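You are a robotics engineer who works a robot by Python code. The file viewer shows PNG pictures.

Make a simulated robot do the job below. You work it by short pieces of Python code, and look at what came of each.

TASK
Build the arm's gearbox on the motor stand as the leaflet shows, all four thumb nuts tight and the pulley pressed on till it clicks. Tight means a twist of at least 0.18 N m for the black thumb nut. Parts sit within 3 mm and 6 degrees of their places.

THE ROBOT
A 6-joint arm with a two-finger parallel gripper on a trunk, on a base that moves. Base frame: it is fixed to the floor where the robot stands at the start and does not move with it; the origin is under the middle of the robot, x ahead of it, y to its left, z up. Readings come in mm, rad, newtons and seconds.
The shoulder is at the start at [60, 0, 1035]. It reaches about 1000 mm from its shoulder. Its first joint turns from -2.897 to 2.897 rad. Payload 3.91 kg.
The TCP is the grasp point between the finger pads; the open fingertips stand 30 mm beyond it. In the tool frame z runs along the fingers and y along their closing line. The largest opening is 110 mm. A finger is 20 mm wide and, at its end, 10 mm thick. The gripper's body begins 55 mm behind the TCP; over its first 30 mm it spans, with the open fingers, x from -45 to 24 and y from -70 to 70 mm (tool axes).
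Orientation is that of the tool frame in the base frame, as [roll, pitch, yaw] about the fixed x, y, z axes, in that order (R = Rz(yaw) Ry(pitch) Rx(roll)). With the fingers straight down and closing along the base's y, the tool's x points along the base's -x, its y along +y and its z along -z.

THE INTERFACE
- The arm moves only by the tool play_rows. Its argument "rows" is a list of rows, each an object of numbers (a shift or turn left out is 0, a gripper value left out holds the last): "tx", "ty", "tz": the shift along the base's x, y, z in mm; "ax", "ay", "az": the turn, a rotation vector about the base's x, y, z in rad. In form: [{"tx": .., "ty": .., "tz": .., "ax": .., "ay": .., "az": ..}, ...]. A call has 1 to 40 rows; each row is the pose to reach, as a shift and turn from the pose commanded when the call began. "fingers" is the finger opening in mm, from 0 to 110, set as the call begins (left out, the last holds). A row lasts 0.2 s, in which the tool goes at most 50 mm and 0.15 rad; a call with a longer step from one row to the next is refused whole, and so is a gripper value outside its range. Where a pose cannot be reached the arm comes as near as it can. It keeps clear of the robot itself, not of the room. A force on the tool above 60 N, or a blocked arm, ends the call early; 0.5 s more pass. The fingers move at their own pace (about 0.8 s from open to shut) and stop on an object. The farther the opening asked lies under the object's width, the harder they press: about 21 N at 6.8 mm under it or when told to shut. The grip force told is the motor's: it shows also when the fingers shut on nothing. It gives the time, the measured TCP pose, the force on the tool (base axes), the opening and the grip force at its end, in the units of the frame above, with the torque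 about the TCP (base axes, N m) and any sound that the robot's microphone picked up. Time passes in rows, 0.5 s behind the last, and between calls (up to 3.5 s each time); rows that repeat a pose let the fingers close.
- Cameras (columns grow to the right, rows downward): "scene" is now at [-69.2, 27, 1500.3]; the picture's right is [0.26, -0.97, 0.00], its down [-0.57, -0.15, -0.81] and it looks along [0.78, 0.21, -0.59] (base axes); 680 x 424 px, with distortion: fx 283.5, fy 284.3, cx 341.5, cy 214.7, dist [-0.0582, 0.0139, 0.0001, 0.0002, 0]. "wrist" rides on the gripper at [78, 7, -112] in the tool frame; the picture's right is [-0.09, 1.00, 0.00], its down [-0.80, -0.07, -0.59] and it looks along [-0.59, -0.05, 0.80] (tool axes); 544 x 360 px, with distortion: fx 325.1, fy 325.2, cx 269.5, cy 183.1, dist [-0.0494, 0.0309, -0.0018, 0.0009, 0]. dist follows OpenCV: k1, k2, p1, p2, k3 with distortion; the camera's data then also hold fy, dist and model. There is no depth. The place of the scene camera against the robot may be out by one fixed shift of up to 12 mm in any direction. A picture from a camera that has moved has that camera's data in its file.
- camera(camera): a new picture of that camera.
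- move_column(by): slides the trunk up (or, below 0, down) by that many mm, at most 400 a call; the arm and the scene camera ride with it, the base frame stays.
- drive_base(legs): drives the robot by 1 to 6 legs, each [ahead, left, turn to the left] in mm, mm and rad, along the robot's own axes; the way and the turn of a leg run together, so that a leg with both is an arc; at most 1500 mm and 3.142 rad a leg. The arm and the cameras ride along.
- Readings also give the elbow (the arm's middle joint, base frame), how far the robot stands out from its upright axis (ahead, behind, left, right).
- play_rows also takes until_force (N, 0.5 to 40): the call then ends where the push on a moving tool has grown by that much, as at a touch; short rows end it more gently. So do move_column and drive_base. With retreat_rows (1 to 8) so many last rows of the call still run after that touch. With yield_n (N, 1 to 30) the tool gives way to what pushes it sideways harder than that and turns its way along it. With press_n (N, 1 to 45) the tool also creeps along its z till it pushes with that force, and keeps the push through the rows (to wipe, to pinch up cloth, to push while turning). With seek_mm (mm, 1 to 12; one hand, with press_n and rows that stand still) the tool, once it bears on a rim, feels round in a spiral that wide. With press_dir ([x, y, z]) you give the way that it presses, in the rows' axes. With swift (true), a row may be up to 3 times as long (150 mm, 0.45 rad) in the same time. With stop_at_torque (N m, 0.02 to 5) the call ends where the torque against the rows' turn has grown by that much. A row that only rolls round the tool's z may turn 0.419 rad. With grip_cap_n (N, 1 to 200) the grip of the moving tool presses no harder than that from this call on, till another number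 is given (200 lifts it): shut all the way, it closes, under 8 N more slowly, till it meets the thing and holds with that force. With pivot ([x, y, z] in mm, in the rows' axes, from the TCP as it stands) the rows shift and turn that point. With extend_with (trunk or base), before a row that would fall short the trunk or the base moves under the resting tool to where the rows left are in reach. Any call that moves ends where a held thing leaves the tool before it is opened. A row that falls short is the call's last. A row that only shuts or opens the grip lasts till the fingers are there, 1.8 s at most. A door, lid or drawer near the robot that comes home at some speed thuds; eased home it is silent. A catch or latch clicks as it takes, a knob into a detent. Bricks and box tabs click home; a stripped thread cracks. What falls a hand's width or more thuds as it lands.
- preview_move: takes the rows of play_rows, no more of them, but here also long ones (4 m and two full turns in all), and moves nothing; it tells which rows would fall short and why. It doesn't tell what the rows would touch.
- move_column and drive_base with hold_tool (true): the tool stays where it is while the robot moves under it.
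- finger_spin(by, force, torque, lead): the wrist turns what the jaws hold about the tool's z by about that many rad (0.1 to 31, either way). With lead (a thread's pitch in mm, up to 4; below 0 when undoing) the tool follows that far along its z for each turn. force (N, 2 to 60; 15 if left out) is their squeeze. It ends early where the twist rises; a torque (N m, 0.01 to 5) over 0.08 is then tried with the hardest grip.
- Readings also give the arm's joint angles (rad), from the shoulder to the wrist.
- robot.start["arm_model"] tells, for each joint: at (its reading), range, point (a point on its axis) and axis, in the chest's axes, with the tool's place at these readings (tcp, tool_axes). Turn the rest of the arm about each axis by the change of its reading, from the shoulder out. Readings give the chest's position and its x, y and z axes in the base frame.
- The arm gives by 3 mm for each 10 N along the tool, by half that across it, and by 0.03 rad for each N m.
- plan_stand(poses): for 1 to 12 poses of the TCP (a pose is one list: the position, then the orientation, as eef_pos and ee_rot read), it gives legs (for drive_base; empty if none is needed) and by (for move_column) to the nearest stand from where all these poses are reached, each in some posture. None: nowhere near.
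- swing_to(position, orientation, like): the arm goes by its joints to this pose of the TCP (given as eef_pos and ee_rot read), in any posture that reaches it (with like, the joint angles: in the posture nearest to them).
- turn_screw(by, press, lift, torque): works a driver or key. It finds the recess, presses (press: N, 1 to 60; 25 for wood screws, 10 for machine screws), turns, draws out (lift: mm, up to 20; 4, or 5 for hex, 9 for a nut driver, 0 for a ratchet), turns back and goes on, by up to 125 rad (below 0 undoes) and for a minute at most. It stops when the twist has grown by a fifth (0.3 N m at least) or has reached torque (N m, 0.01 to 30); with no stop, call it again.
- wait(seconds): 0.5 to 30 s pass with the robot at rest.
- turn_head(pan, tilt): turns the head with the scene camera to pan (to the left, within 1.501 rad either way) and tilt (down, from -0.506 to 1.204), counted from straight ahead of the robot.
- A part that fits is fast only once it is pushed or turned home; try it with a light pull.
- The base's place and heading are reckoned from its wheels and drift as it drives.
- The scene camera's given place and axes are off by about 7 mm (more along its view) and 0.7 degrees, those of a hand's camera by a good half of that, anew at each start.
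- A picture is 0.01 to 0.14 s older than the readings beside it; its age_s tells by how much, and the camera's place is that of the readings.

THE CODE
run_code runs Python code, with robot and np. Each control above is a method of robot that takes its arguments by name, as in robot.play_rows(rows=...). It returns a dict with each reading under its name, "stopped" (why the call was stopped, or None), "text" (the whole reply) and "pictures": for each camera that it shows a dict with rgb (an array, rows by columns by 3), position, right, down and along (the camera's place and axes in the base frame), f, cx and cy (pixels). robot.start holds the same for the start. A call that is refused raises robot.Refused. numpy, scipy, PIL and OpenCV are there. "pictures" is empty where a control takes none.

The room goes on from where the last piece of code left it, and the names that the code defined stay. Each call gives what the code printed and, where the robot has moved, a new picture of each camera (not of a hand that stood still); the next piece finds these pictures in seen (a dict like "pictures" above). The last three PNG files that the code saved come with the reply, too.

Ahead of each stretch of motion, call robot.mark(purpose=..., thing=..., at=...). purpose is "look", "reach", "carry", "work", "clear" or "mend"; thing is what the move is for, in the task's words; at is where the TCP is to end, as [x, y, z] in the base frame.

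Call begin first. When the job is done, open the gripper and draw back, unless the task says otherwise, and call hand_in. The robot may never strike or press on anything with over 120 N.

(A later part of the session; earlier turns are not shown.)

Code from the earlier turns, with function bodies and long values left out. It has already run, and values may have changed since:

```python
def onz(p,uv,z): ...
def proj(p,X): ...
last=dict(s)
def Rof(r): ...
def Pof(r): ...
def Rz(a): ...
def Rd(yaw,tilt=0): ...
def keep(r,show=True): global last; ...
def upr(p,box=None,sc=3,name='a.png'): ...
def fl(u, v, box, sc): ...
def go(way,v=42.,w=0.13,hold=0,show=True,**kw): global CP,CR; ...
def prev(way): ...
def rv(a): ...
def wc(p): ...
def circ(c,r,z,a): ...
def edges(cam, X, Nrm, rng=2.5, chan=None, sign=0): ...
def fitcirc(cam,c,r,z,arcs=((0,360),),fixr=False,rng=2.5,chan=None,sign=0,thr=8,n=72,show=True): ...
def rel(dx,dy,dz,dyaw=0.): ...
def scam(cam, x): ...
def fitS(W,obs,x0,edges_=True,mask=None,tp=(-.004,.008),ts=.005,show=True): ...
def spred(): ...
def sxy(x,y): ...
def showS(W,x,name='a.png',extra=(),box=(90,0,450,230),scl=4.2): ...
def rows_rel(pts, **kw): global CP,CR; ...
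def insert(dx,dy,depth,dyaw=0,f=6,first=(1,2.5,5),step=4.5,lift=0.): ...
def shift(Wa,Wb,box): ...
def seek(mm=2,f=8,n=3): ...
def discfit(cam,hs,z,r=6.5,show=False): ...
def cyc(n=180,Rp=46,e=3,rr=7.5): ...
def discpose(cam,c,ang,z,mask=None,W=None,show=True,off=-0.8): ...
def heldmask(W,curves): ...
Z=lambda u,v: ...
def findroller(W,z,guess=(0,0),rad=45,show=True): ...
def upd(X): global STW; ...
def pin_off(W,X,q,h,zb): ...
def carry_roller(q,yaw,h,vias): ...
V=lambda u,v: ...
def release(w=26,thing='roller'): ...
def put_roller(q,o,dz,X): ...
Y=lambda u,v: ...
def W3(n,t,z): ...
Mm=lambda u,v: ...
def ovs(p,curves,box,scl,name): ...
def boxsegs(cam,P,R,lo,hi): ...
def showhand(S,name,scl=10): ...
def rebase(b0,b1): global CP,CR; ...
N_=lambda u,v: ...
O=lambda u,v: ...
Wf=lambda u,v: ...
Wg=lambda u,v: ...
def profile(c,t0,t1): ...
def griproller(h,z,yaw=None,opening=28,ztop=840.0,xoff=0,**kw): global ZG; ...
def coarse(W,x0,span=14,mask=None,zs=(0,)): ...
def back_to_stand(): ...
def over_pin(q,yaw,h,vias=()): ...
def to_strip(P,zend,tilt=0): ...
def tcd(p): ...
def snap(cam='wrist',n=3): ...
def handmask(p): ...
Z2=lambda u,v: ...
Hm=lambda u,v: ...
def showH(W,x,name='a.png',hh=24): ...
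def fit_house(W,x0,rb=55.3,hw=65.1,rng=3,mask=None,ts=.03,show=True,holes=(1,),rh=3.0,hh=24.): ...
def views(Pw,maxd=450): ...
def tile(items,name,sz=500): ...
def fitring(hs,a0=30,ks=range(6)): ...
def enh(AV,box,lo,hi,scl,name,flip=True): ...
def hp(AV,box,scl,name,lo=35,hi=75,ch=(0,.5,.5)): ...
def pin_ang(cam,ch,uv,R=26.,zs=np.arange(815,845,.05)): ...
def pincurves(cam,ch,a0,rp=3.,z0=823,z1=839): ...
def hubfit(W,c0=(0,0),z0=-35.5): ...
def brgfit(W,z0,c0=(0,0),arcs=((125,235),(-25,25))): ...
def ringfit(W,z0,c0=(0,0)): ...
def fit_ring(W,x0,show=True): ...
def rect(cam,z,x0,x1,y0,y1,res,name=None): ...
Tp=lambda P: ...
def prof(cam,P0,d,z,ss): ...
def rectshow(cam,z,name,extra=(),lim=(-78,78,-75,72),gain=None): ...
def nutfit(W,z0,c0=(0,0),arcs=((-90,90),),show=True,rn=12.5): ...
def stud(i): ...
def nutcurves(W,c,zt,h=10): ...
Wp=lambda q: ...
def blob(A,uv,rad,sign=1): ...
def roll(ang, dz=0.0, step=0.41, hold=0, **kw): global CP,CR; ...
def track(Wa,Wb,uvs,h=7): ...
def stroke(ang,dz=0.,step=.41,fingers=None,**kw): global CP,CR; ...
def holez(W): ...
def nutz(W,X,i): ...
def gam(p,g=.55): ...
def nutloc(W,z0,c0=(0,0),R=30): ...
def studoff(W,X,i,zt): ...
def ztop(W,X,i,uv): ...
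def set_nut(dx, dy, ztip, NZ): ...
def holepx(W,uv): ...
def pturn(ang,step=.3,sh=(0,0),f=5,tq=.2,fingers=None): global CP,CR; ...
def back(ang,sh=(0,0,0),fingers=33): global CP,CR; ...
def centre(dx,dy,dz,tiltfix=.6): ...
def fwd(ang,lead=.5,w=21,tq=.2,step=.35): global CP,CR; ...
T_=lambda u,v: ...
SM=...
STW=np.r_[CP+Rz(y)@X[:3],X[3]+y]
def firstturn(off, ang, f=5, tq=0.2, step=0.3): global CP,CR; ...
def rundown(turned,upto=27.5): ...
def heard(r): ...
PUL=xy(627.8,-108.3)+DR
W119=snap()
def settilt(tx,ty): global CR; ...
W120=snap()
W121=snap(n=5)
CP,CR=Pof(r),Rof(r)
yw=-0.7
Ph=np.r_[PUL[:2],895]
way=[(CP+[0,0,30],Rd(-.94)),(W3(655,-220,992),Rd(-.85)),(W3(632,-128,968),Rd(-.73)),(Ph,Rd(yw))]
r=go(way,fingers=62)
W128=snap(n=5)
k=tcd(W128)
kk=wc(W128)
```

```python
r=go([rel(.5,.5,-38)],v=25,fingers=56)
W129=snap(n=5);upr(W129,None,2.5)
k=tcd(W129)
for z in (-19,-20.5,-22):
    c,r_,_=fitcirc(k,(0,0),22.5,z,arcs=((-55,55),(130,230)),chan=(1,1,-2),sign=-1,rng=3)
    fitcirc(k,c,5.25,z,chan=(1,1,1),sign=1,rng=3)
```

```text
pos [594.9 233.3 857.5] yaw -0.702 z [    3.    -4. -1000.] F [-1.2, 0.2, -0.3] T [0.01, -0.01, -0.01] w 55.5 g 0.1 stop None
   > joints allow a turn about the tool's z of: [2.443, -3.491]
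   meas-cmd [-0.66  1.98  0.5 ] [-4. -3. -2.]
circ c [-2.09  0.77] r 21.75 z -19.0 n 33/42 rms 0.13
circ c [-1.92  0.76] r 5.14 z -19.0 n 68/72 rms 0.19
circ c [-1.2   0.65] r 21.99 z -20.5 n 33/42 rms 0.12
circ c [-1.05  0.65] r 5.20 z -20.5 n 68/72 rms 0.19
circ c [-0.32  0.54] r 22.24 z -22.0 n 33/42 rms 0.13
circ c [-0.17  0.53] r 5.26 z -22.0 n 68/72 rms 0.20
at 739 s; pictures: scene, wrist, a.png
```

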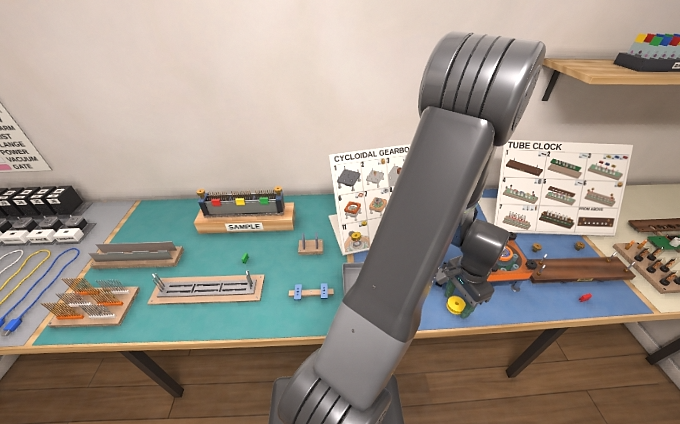

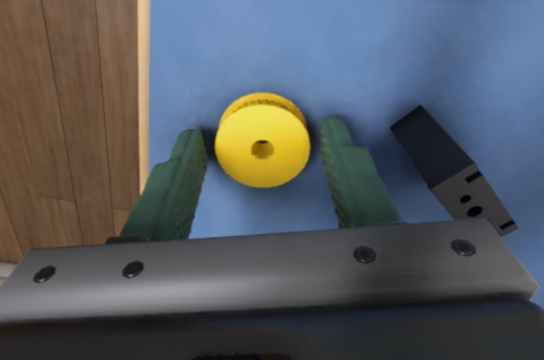

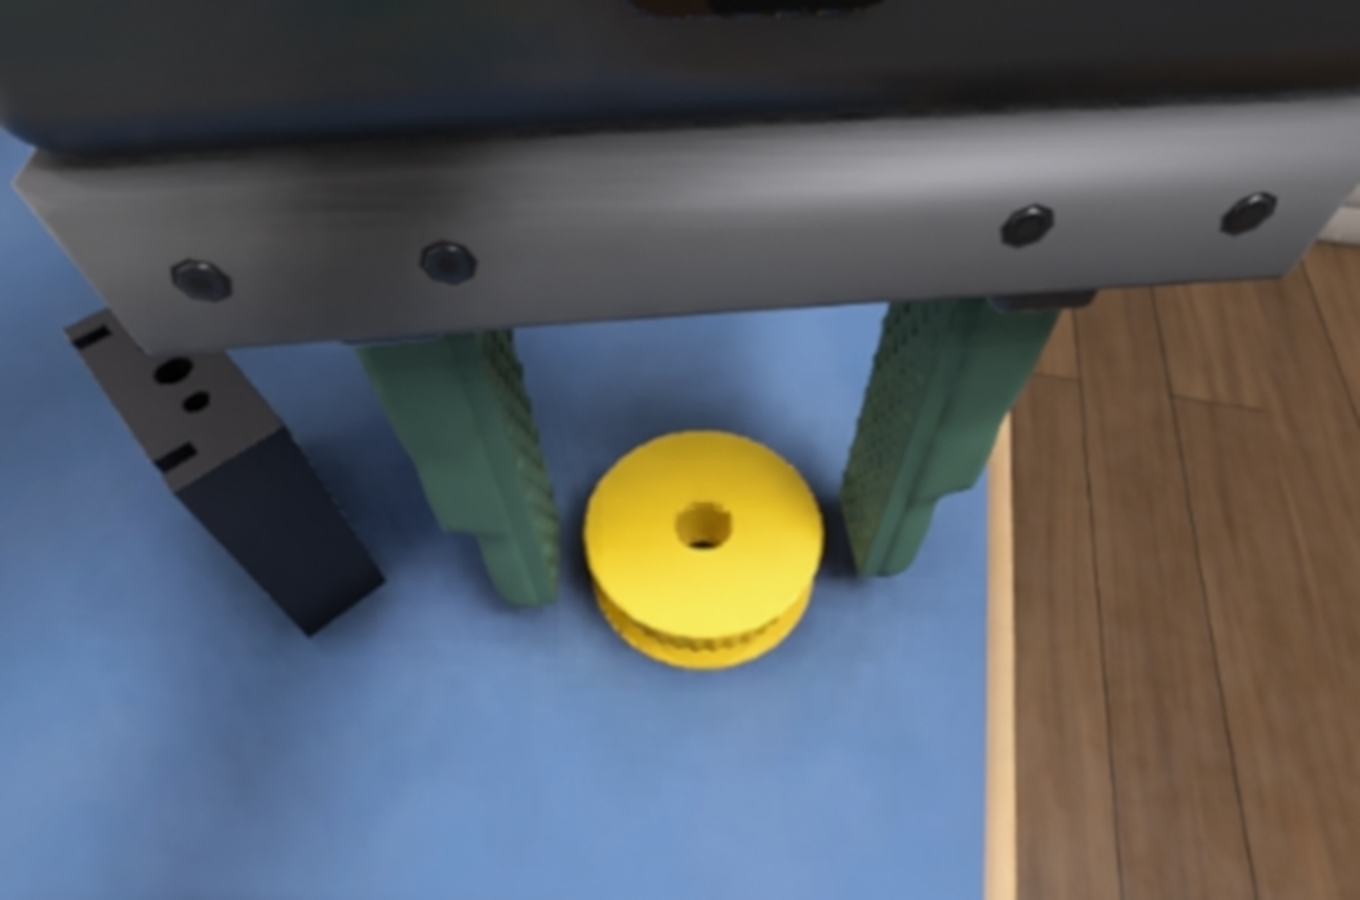

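```python
r=go([rel(.4,.3,-3)],hold=5,fingers=30)
W130=snap(n=5);upr(W130,(183,70,343,210),8)
k=tcd(W130)
for z in (-19,-20.5,-22):
    c,r_,_=fitcirc(k,(0,0),22.5,z,arcs=((-70,70),),chan=(1,1,-2),sign=-1,rng=3)
    fitcirc(k,c,5.25,z,chan=(1,1,1),sign=1,rng=3)
```

```text
pos [595.4 230.5 856.1] yaw -0.702 z [    4.    -3. -1000.] F [-0.7, -0.8, 1.1] T [-0.02, -0.02, 0.01] w 43.5 g 21.1 stop None
   > mean force: [-0.49, -0.47, 1.34]
   > joints allow a turn about the tool's z of: [2.443, -3.491]
   meas-cmd [-0.66 -0.79  2.1 ] [-3. -4. -2.]
circ c [0.13 0.17] r 22.33 z -19.0 n 28/28 rms 0.05
circ c [-0.    0.16] r 5.25 z -19.0 n 72/72 rms 0.21
circ c [1.03 0.05] r 22.59 z -20.5 n 28/28 rms 0.05
circ c [0.9  0.04] r 5.31 z -20.5 n 72/72 rms 0.21
circ c [ 1.93 -0.07] r 22.85 z -22.0 n 28/28 rms 0.05
circ c [ 1.8  -0.08] r 5.37 z -22.0 n 72/72 rms 0.21
at 740 s; pictures: scene, wrist, a.png
```

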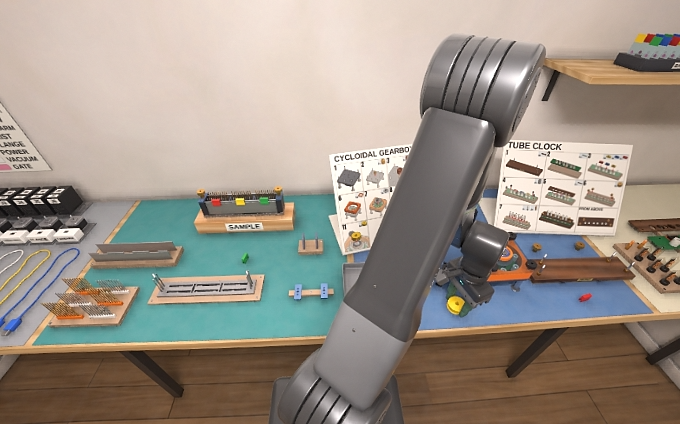

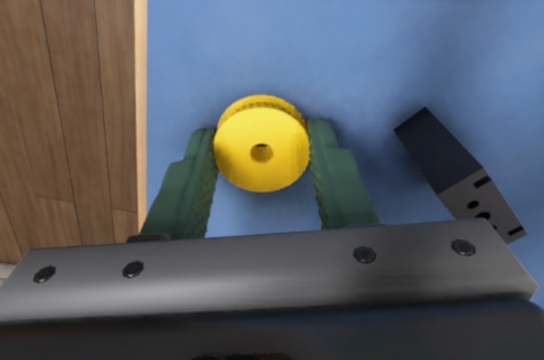

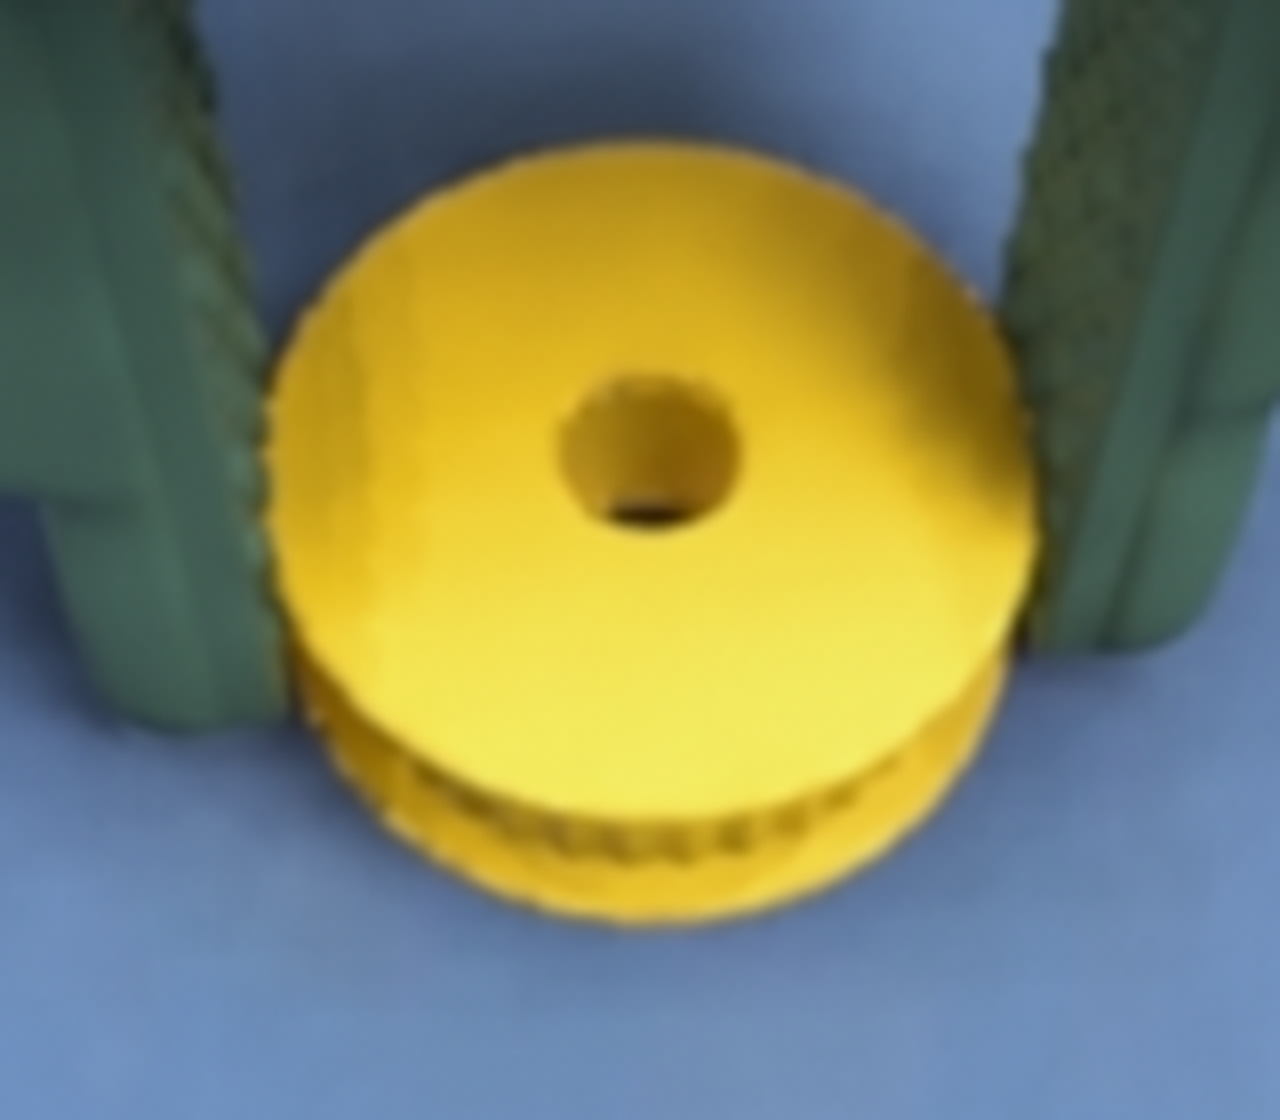

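```python
PZ=-19.;PC=np.array([0.05,.17]);yw=-.95
Pt=np.r_[STW[:2],STW[2]+33.4+14-PZ+5]
way=[(CP+[0,0,50],Rd(-.7)),(W3(640,-135,972),Rd(-.77)),(W3(700,-215,988),Rd(-.9)),(Pt,Rd(yw))]
prev(way)
robot.mark(purpose='carry',thing='pulley',at=Pt.tolist())
r=go(way)
W131=snap(n=5);upr(W131,None,2.5)
c=scam(tcd(W131),np.r_[spred(),-.003,.002]);uv=proj(c,SM)
for i,p in enumerate(uv): print(i,np.round(p,1),'upr px',np.round((np.array([544,360])-p-.5)*2.5))
```

```text
every row is in reach
pos [747.7 164.9 970.2] yaw -0.949 z [    2.    -7. -1000.] F [-0.2, 0.8, -0.7] T [-0.02, -0.01, -0.01] w 43.5 g 21.3 stop None
   > joints allow a turn about the tool's z of: [2.269, -3.665]
   meas-cmd [-0.96 -0.32  0.51] [-7. -2.  1.]
0 [265.3 171. ] upr px [695. 471.]
1 [320.3 147.2] upr px [558. 531.]
2 [340.   87.9] upr px [509. 679.]
3 [297.7  30.8] upr px [615. 822.]
4 [220.9  33.4] upr px [807. 815.]
5 [184.2  92.9] upr px [898. 667.]
6 [208.7 150.5] upr px [837. 522.]
7 [262.3 114.4] upr px [703. 613.]
8 [347.9 196.4] upr px [489. 408.]
9 [374.1  14. ] upr px [423. 864.]
10 [141.6  22.2] upr px [1005.  843.]
11 [183.9 200.8] upr px [899. 397.]
12 [261.8 133.7] upr px [704. 565.]
13 [350.5 204.5] upr px [483. 387.]
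14 [379.1  17.2] upr px [411. 856.]
15 [135.8  25.8] upr px [1019.  834.]
16 [181.3 209. ] upr px [905. 376.]
at 742 s; pictures: scene, wrist, a.png
```

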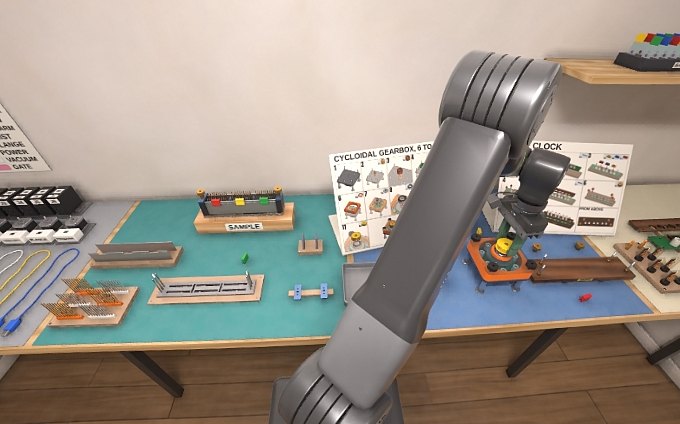

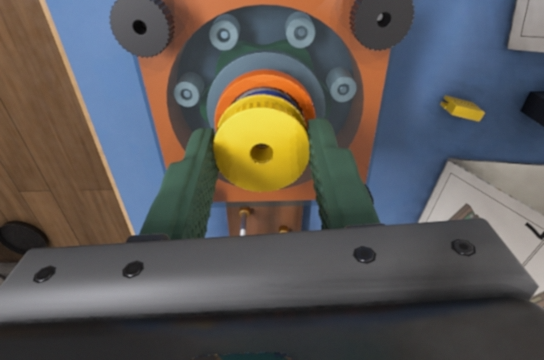

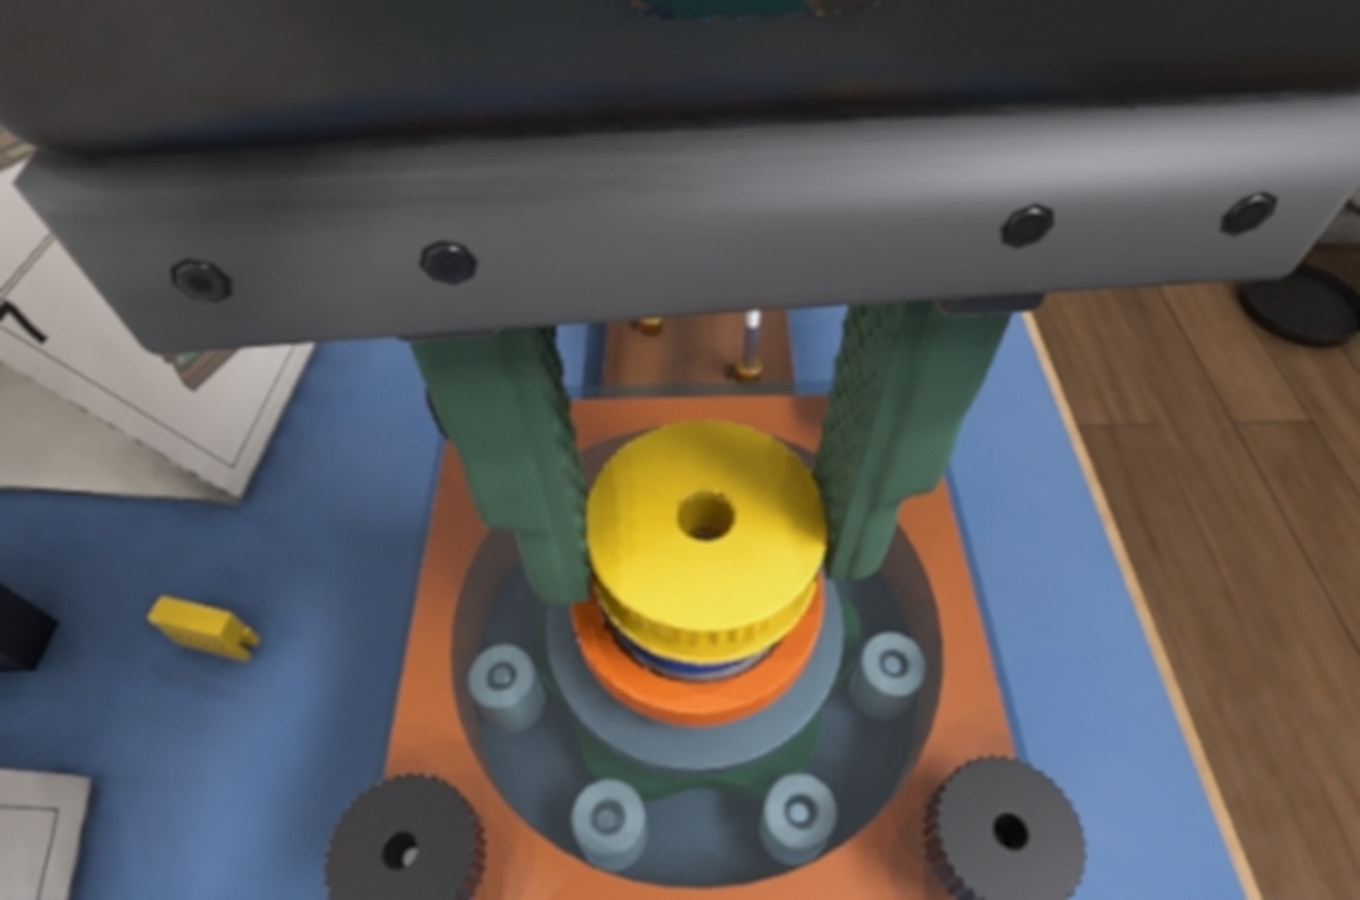

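```python
box=(120,0,400,200);upr(W131,box,6)
```

```text
at 742 s; pictures: a.png
```

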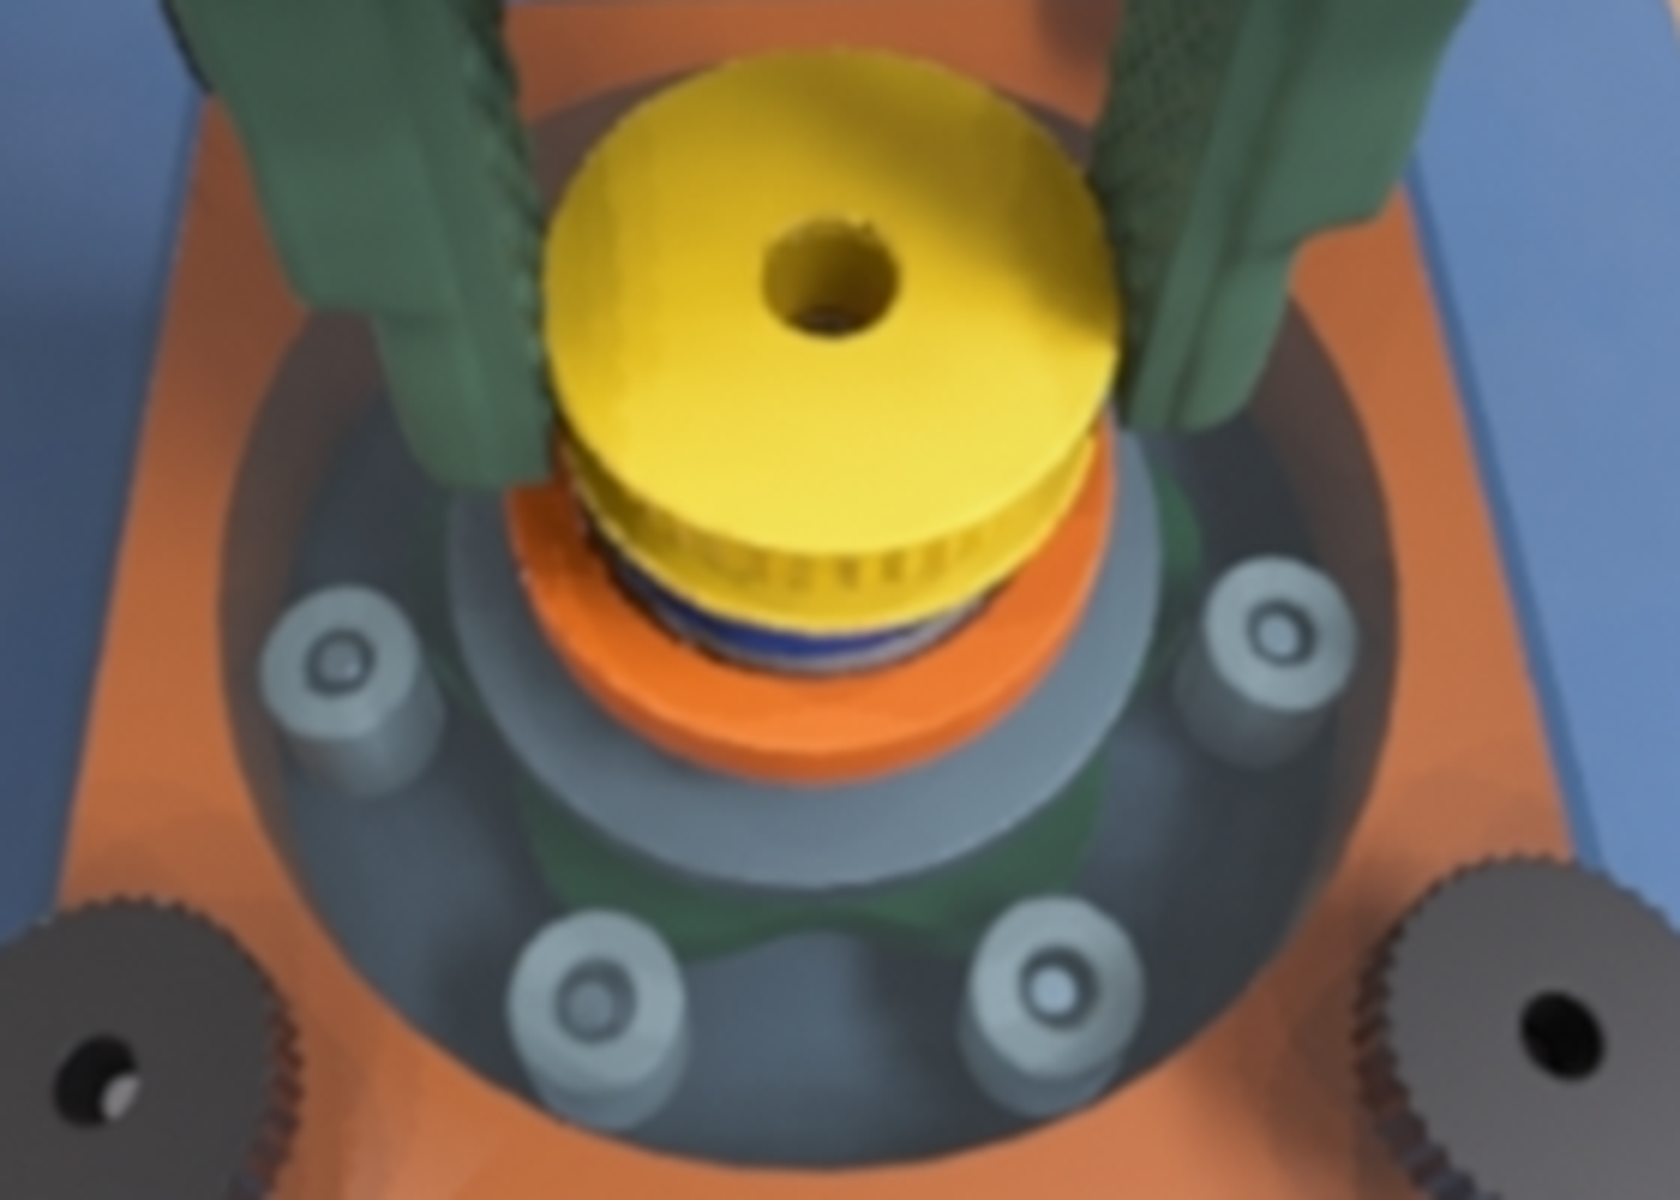

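```python
obs={2:fl(340,663,box,6),3:fl(595,1002,box,6),4:fl(1055,991,box,6),5:fl(1277,635,box,6)}
X=fitS(W131,obs,spred(),edges_=False,ts=.003,tp=(-.003,.003))
ztop(W131,X,9,fl(97,1082,box,6));ztop(W131,X,10,fl(1563,1036,box,6))
obs[14]=fl(97,1082,box,6);obs[15]=fl(1563,1036,box,6)
X=fitS(W131,obs,spred(),edges_=False,ts=.004,tp=(-.003,.003))
def puloff(W,X,z=None):
    z=PZ if z is None else z;k=tcd(W)
    c,r_,_=fitcirc(k,PC,22.2,z,arcs=((-60,60),(140,220)),chan=(1,1,-2),sign=-1,rng=2)
    c2,r2,_=fitcirc(k,PC,5.25,z,chan=(1,1,1),sign=1,rng=2)
    p=X[:3]+rv([X[4],X[5],0])@Rz(X[3])@SM[12];print('shaft tip',p,'offset',p[:2]-c2);return p[:2]-c2,p[2]
off,zt=puloff(W131,X)
cs_=scam(tcd(W131),X)
for z in (21.5,23): fitcirc(cs_,(0,0),27,z,arcs=((110,250),),chan=(1,1,0),sign=-1,rng=2)
```

```text
stand [  0.55   1.34 -71.07] mrad [-60.4  -2.3   3.1] pts [-0.3  0.1  0.2 -0.5  0.   0.1 -0.   0.1] edges 0
top at 30.90, miss 0.06
top at 30.10, miss 0.07
stand [  0.45   1.38 -70.69] mrad [-61.7  -2.8   4.5] pts [-0.1  0.2  0.5 -0.5  0.1  0.1 -0.1  0.1 -0.1 -0.1  0.   0. ] edges 0
circ c [-0.26  0.12] r 22.52 z -19.0 n 28/40 rms 0.11
circ c [0.06 0.13] r 5.27 z -19.0 n 72/72 rms 0.12
shaft tip [  0.6    1.48 -37.29] offset [0.54 1.35]
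circ c [ 0.81 -0.04] r 27.93 z 21.5 n 28/28 rms 0.23
circ c [ 0.04 -0.01] r 27.66 z 23.0 n 28/28 rms 0.24
at 742 s; pictures: none, as the robot has not moved
```

```python
upd(X)
r=insert(off[0]*.9,off[1]*.85,17,f=5,first=(1.5,3),step=1.8)
W132=snap(n=5);upr(W132,box,6)
```

```text
stand now [750.05 165.66 899.  ] -1.0117
pos [747.4 166.9 966.3] yaw -0.949 z [    2.    -7. -1000.] F [-0.5, 0.1, 1.0] T [-0.02, 0.0, 0.01] w 43.5 g 20.4 stop stopped in row 8: the force on the tool changed by as much as was asked; the commanded pose now lies on the row's line, as far along as the tool got
   > joints allow a turn about the tool's z of: [2.269, -3.665]
   > stopped in row 8: the force on the tool changed by as much as was asked; the commanded pose now lies on the row's line, as far along as the tool got
down 3.4 of 17.0
at 744 s; pictures: scene, wrist, a.png
```

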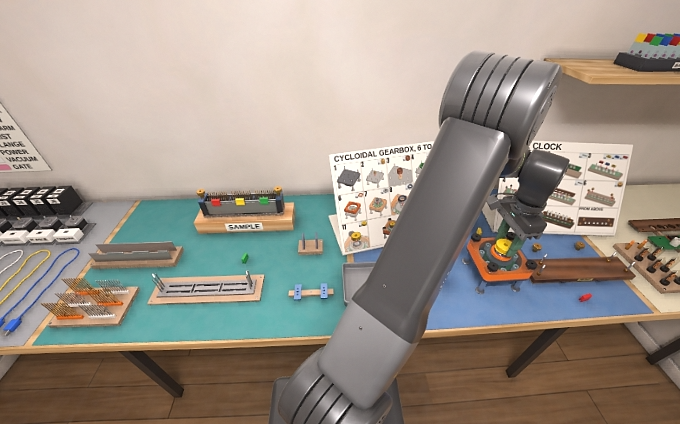

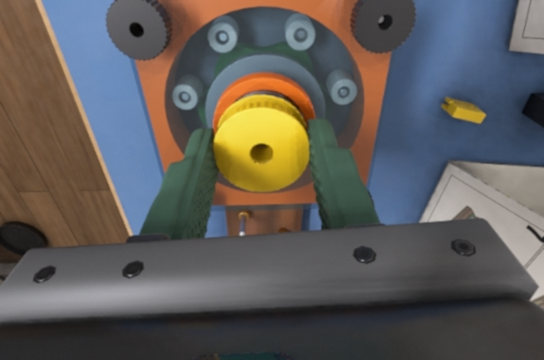

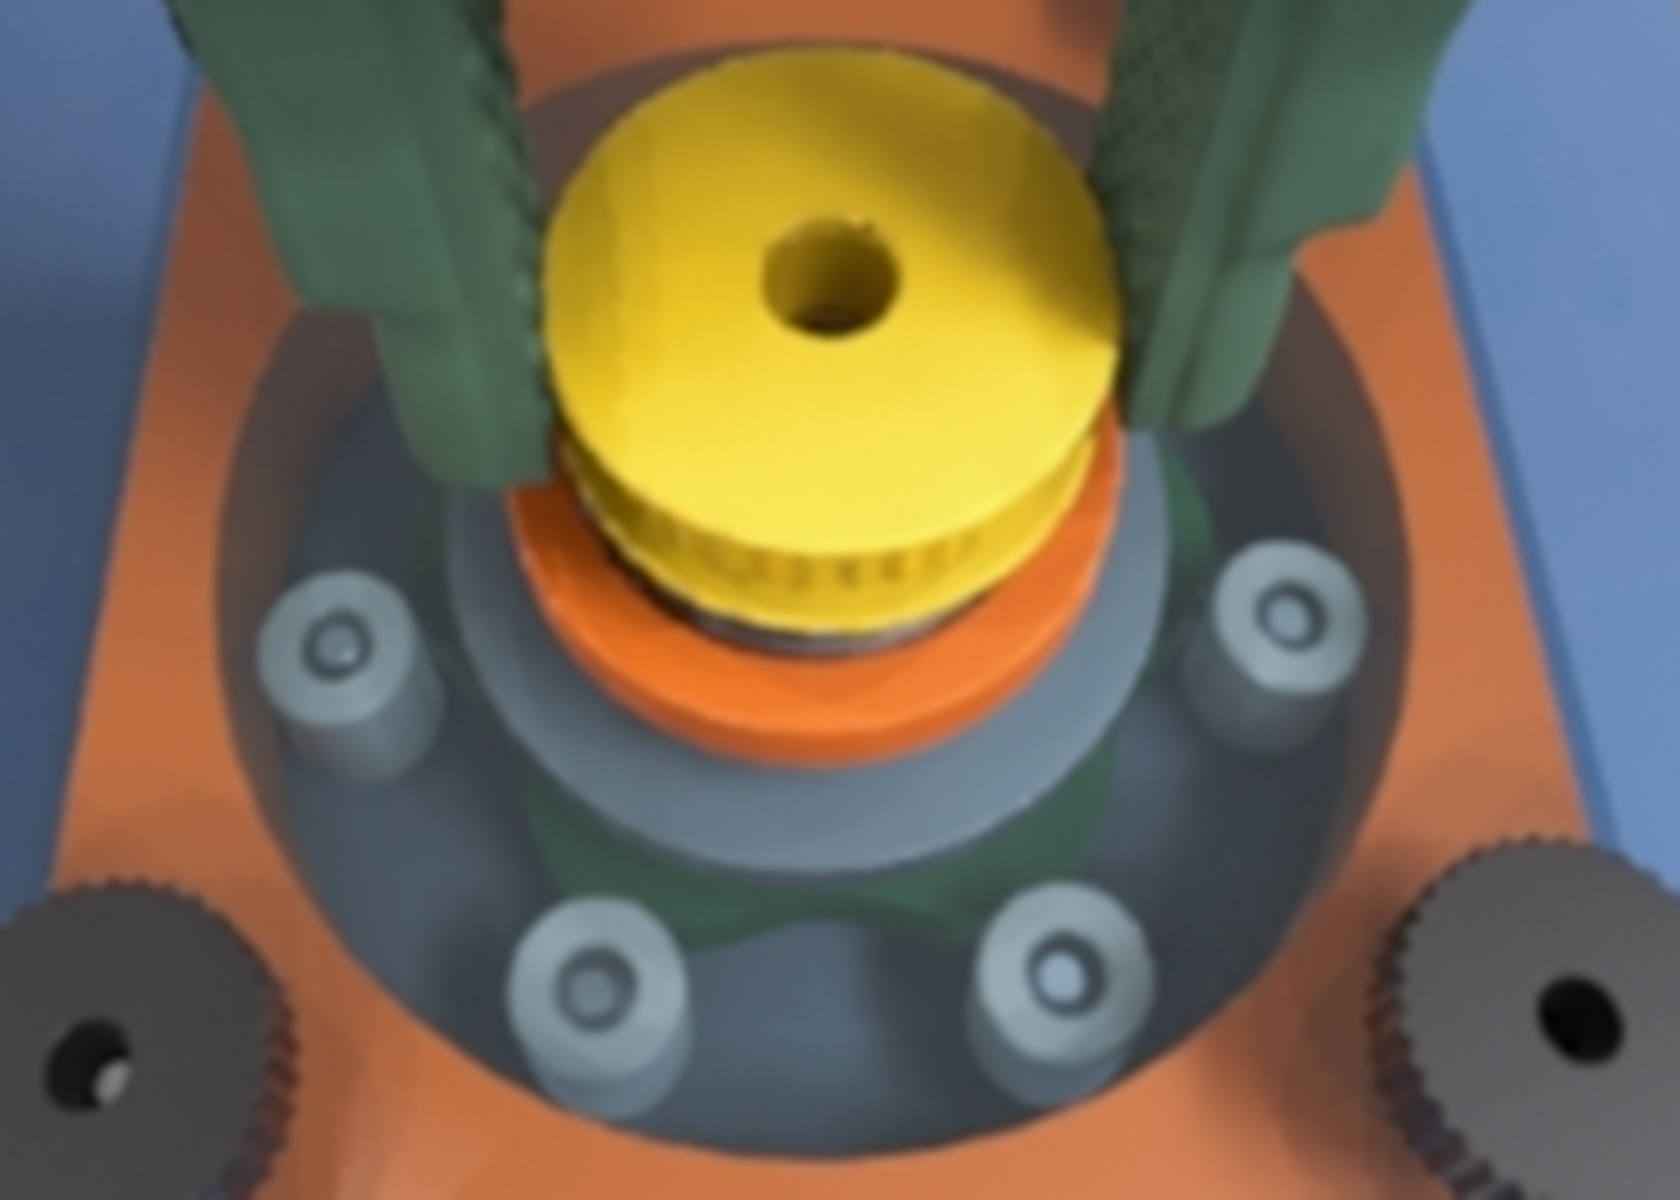

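```python
obs={2:fl(338,646,box,6),3:fl(595,989,box,6),4:fl(1062,976,box,6),5:fl(1289,617,box,6),14:fl(89,1065,box,6),15:fl(1581,1020,box,6)}
X=fitS(W132,obs,spred(),edges_=False,ts=.004,tp=(-.003,.003));off,zt=puloff(W132,X)
```

```text
stand [  0.89   0.97 -67.32] mrad [-63.   -4.2   4.2] pts [-0.1  0.4  0.3 -0.2 -0.  -0.   0.1  0.  -0.1 -0.1 -0.   0. ] edges 0
circ c [-0.27  0.11] r 22.57 z -19.0 n 28/40 rms 0.10
circ c [0.07 0.12] r 5.27 z -19.0 n 72/72 rms 0.12
shaft tip [  1.03   1.11 -33.92] offset [0.96 0.99]
at 744 s; pictures: none, as the robot has not moved
```

```python
robot.mark(purpose='work',thing='pulley',at=(CP+[0,0,-12]).tolist())
z0=Pof(last)[2]
r=rows_rel([(off[0]*s,off[1]*s,0) for s in (.35,.7,1,1,1,1)],press_n=6);print('sank',z0-Pof(r)[2])
W133=snap(n=5);upr(W133,box,6)
```

```text
pos [751.6 165.7 957.9] yaw -0.950 z [    2.    -6. -1000.] F [-0.4, 0.1, 0.5] T [-0.02, 0.0, 0.02] w 43.5 g 21.3 stop None
   > mean force: [0.02, -0.3, -0.51]
   > joints allow a turn about the tool's z of: [2.269, -3.665]
sank 8.399999999999977
at 746 s; pictures: scene, wrist, a.png
```

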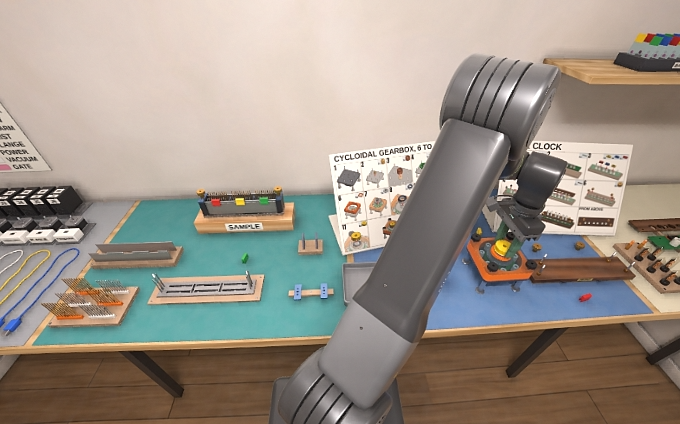

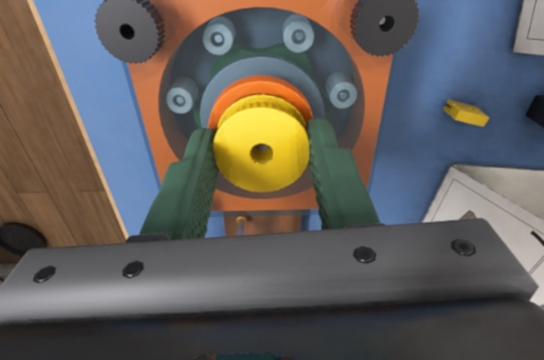

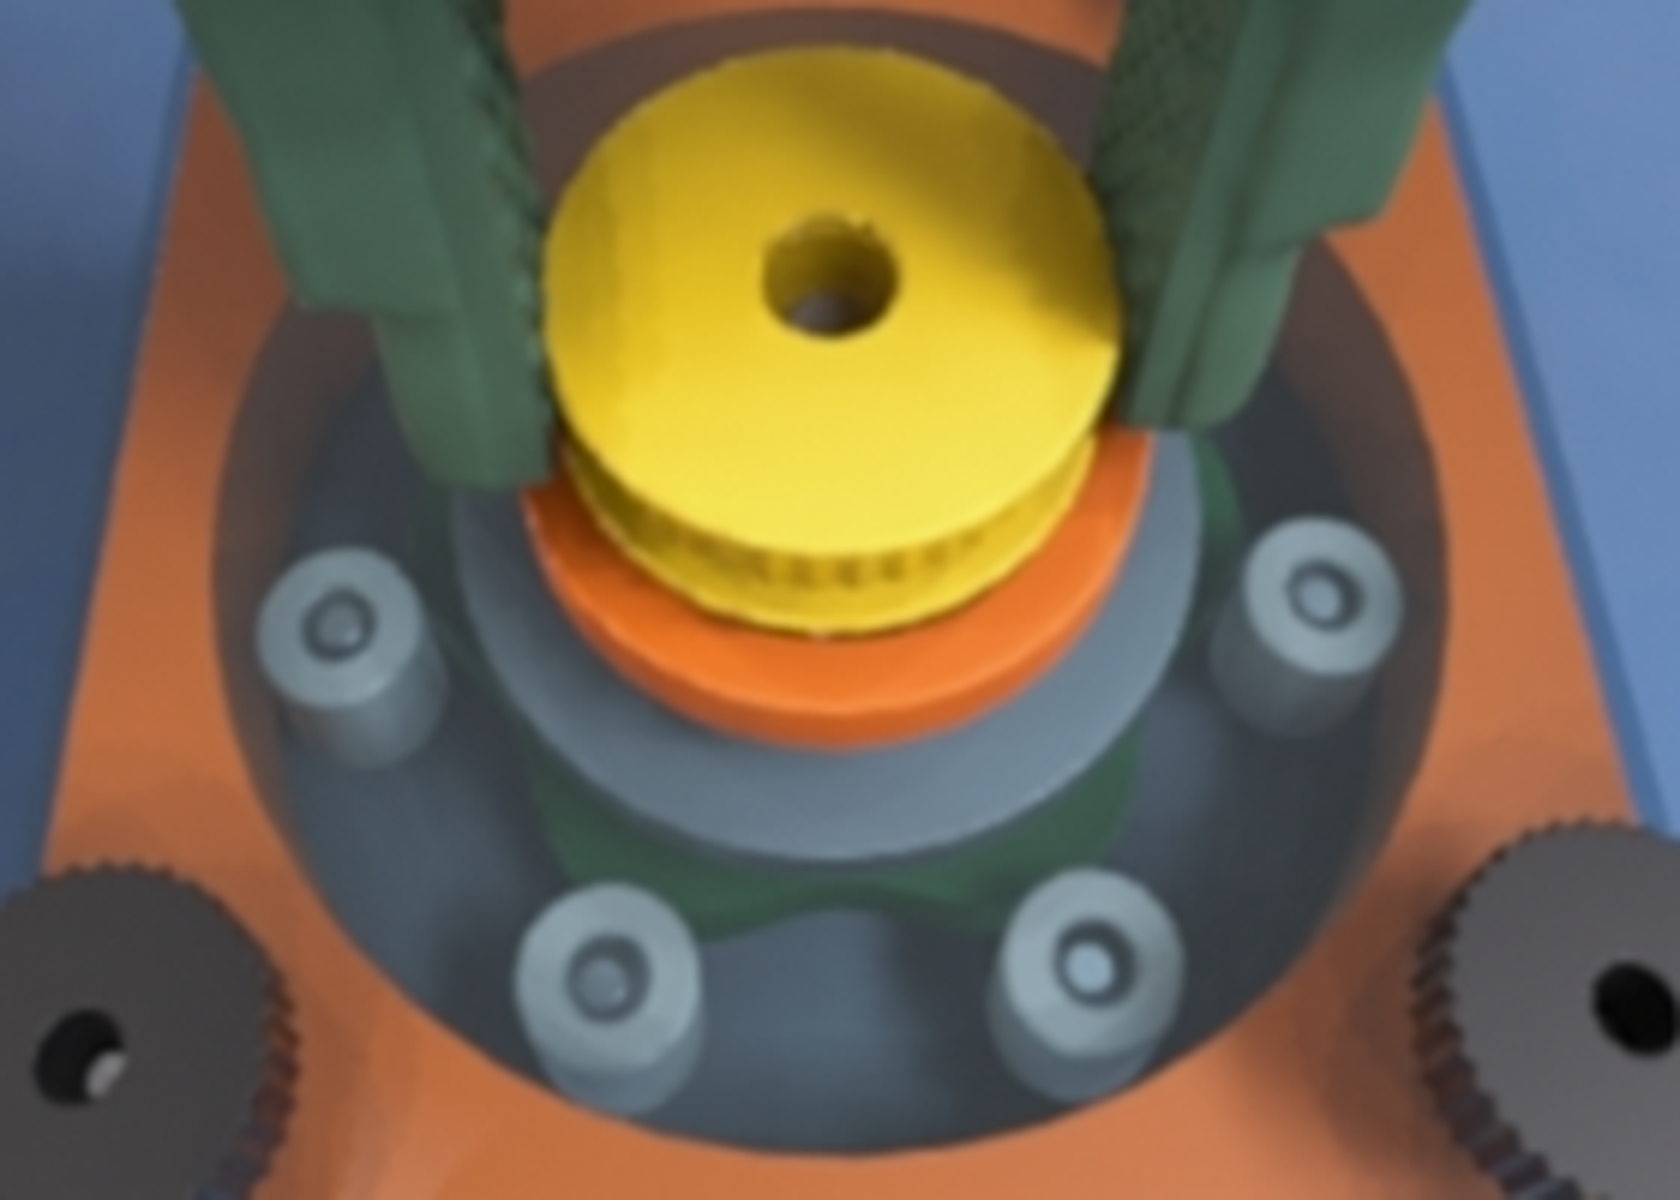

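```python
obs={2:fl(340,627,box,6),3:fl(606,980,box,6),4:fl(1090,964,box,6),5:fl(1322,596,box,6),14:fl(79,1058,box,6),15:fl(1637,1008,box,6)}
X=fitS(W133,obs,spred(),edges_=False,ts=.004,tp=(-.003,.003));off,zt=puloff(W133,X)
z0=Pof(last)[2]
r=rows_rel([(0,0,0)]*8,press_n=25);print('sank',z0-Pof(r)[2]);print(r['text'])
W134=snap(n=5);upr(W134,box,6)
```

```text
stand [  0.12  -0.42 -60.68] mrad [-62.1  -6.5   4.1] pts [-0.1  0.4  0.3 -0.2 -0.  -0.3  0.3  0.2 -0.2 -0.  -0.1  0. ] edges 0
circ c [-0.21  0.05] r 22.66 z -19.0 n 30/40 rms 0.11
circ c [0.13 0.14] r 5.31 z -19.0 n 72/72 rms 0.13
shaft tip [  0.26  -0.2  -27.28] offset [ 0.13 -0.34]
pos [750.1 165.8 954. ] yaw -0.952 z [    8.    -9. -1000.] F [-1.7, 3.2, 23.7] T [0.03, 0.08, -0.05] w 42.8 g 20.9 stop None
   > mean force: [-0.9, 1.19, 19.2]
   > joints allow a turn about the tool's z of: [2.269, -3.665]
   > heard: snap
sank 3.8999999999999773
time: 747.4
eef_pos: [750.1, 165.8, 954.0]
ee_rot: [3.14, 0.012, 2.19]
wrist_force: [-1.7, 3.2, 23.7]
mean force: [-0.9, 1.19, 19.2]
torque: [0.03, 0.08, -0.05]
width: 42.8
finger_force: 20.9
joint angles: [0.785, 0.82, 0.0, 1.216, -0.007, 1.094, 0.719]
elbow: [472.2, 300.8, 1366.3]
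joints allow a turn about the tool's z of: [2.269, -3.665]
trunk travel left (down, up): [-450.0, 90.0]
robot x, y, heading: [146.9, 335.9, 0.553]
stands out: [526.0, 280.0, 280.0, 507.0]
chest position: [149.1, 333.2, 1034.2]
chest axes: [[0.8523, 0.523, 0.0003], [-0.523, 0.8523, 0.0], [-0.0002, -0.0002, 1.0]]
head pan, tilt: [-0.051, 0.719]
heard: snap
at 747 s; pictures: scene, wrist, a.png
```

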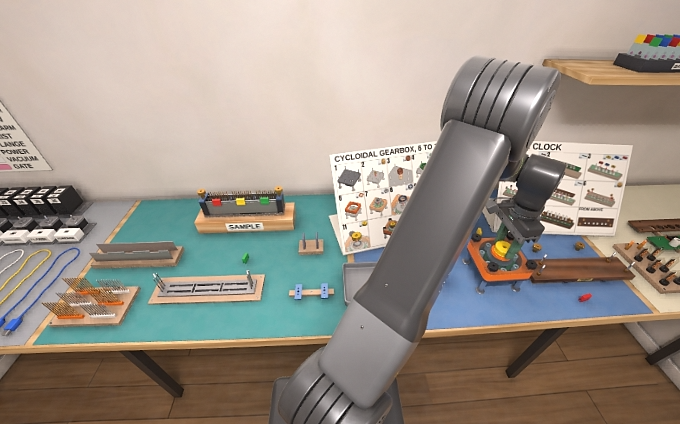

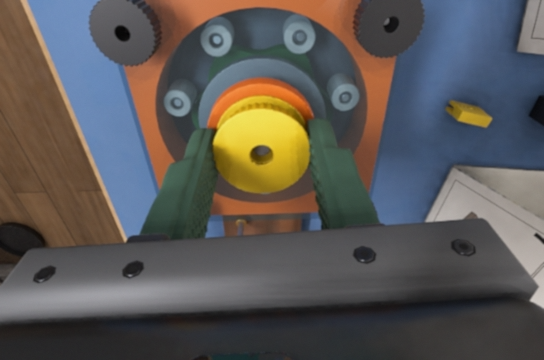

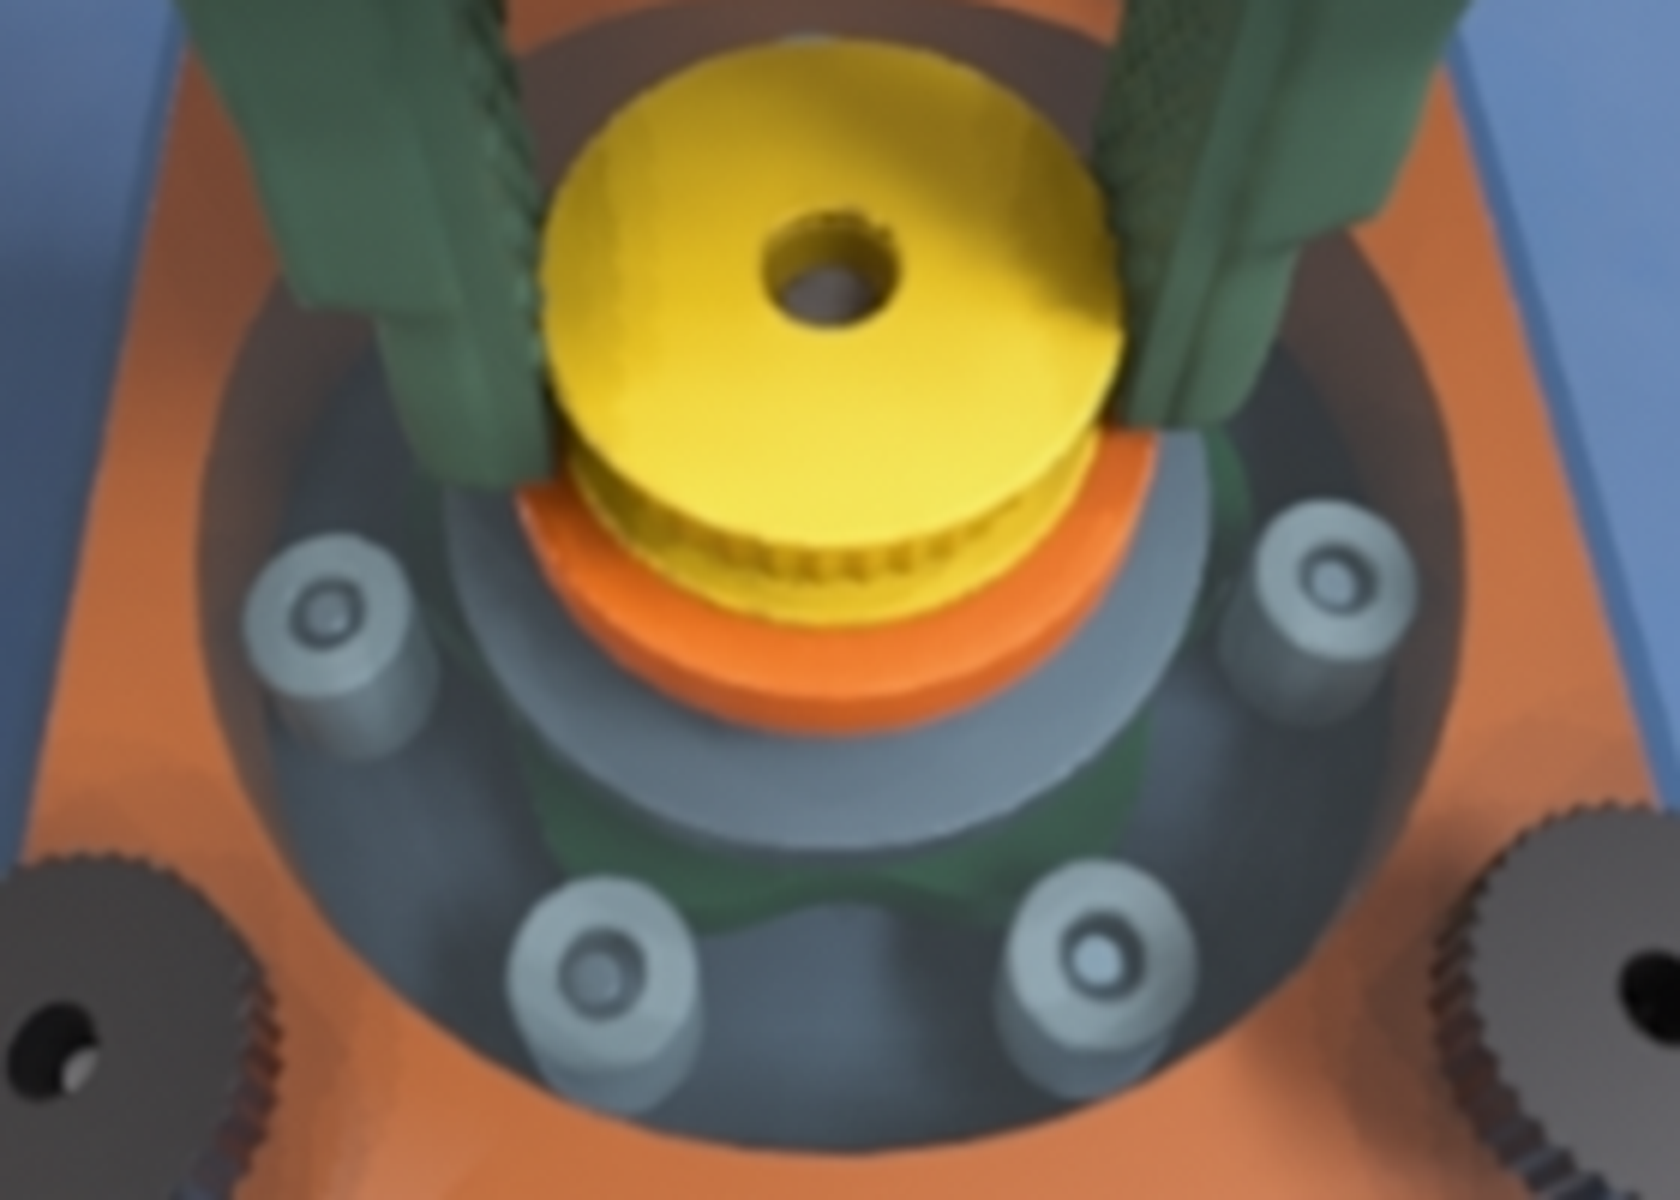

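```python
obs={2:fl(328,613,box,6),3:fl(600,975,box,6),4:fl(1100,957,box,6),5:fl(1337,580,box,6),14:fl(53,1052,box,6)}
X=fitS(W134,obs,spred(),edges_=False,ts=.004,tp=(-.003,.003));off,zt=puloff(W134,X,-18);ztop(W134,X,12,fl(831,268,box,6))
r=robot.play_rows(rows=[dict(tz=z) for z in (3,6,8.3,8.3,8.3,8.3)]);keep(r);CP,CR=Pof(r),Rof(r)
W135=snap(n=5);upr(W135,box,6)
```

```text
stand [ -0.62  -0.41 -55.22] mrad [-61.7  -4.9   6.2] pts [-0.   0.7  0.2 -0.  -0.1 -0.4  0.2  0.1 -0.1 -0.1] edges 0
circ c [-0.22  0.03] r 22.72 z -18.0 n 31/40 rms 0.19
circ c [0.31 0.07] r 5.30 z -18.0 n 72/72 rms 0.12
shaft tip [ -0.41  -0.24 -21.82] offset [-0.72 -0.32]
top at 38.30, miss 0.30
pos [750.2 165.8 954. ] yaw -0.950 z [    7.    -9. -1000.] F [0.4, -0.3, 5.8] T [-0.02, -0.09, -0.01] w 42.7 g 21.0 stop None
   > mean force: [0.19, -0.49, 6.0]
   > joints allow a turn about the tool's z of: [2.269, -3.665]
at 749 s; pictures: scene, wrist, a.png
```

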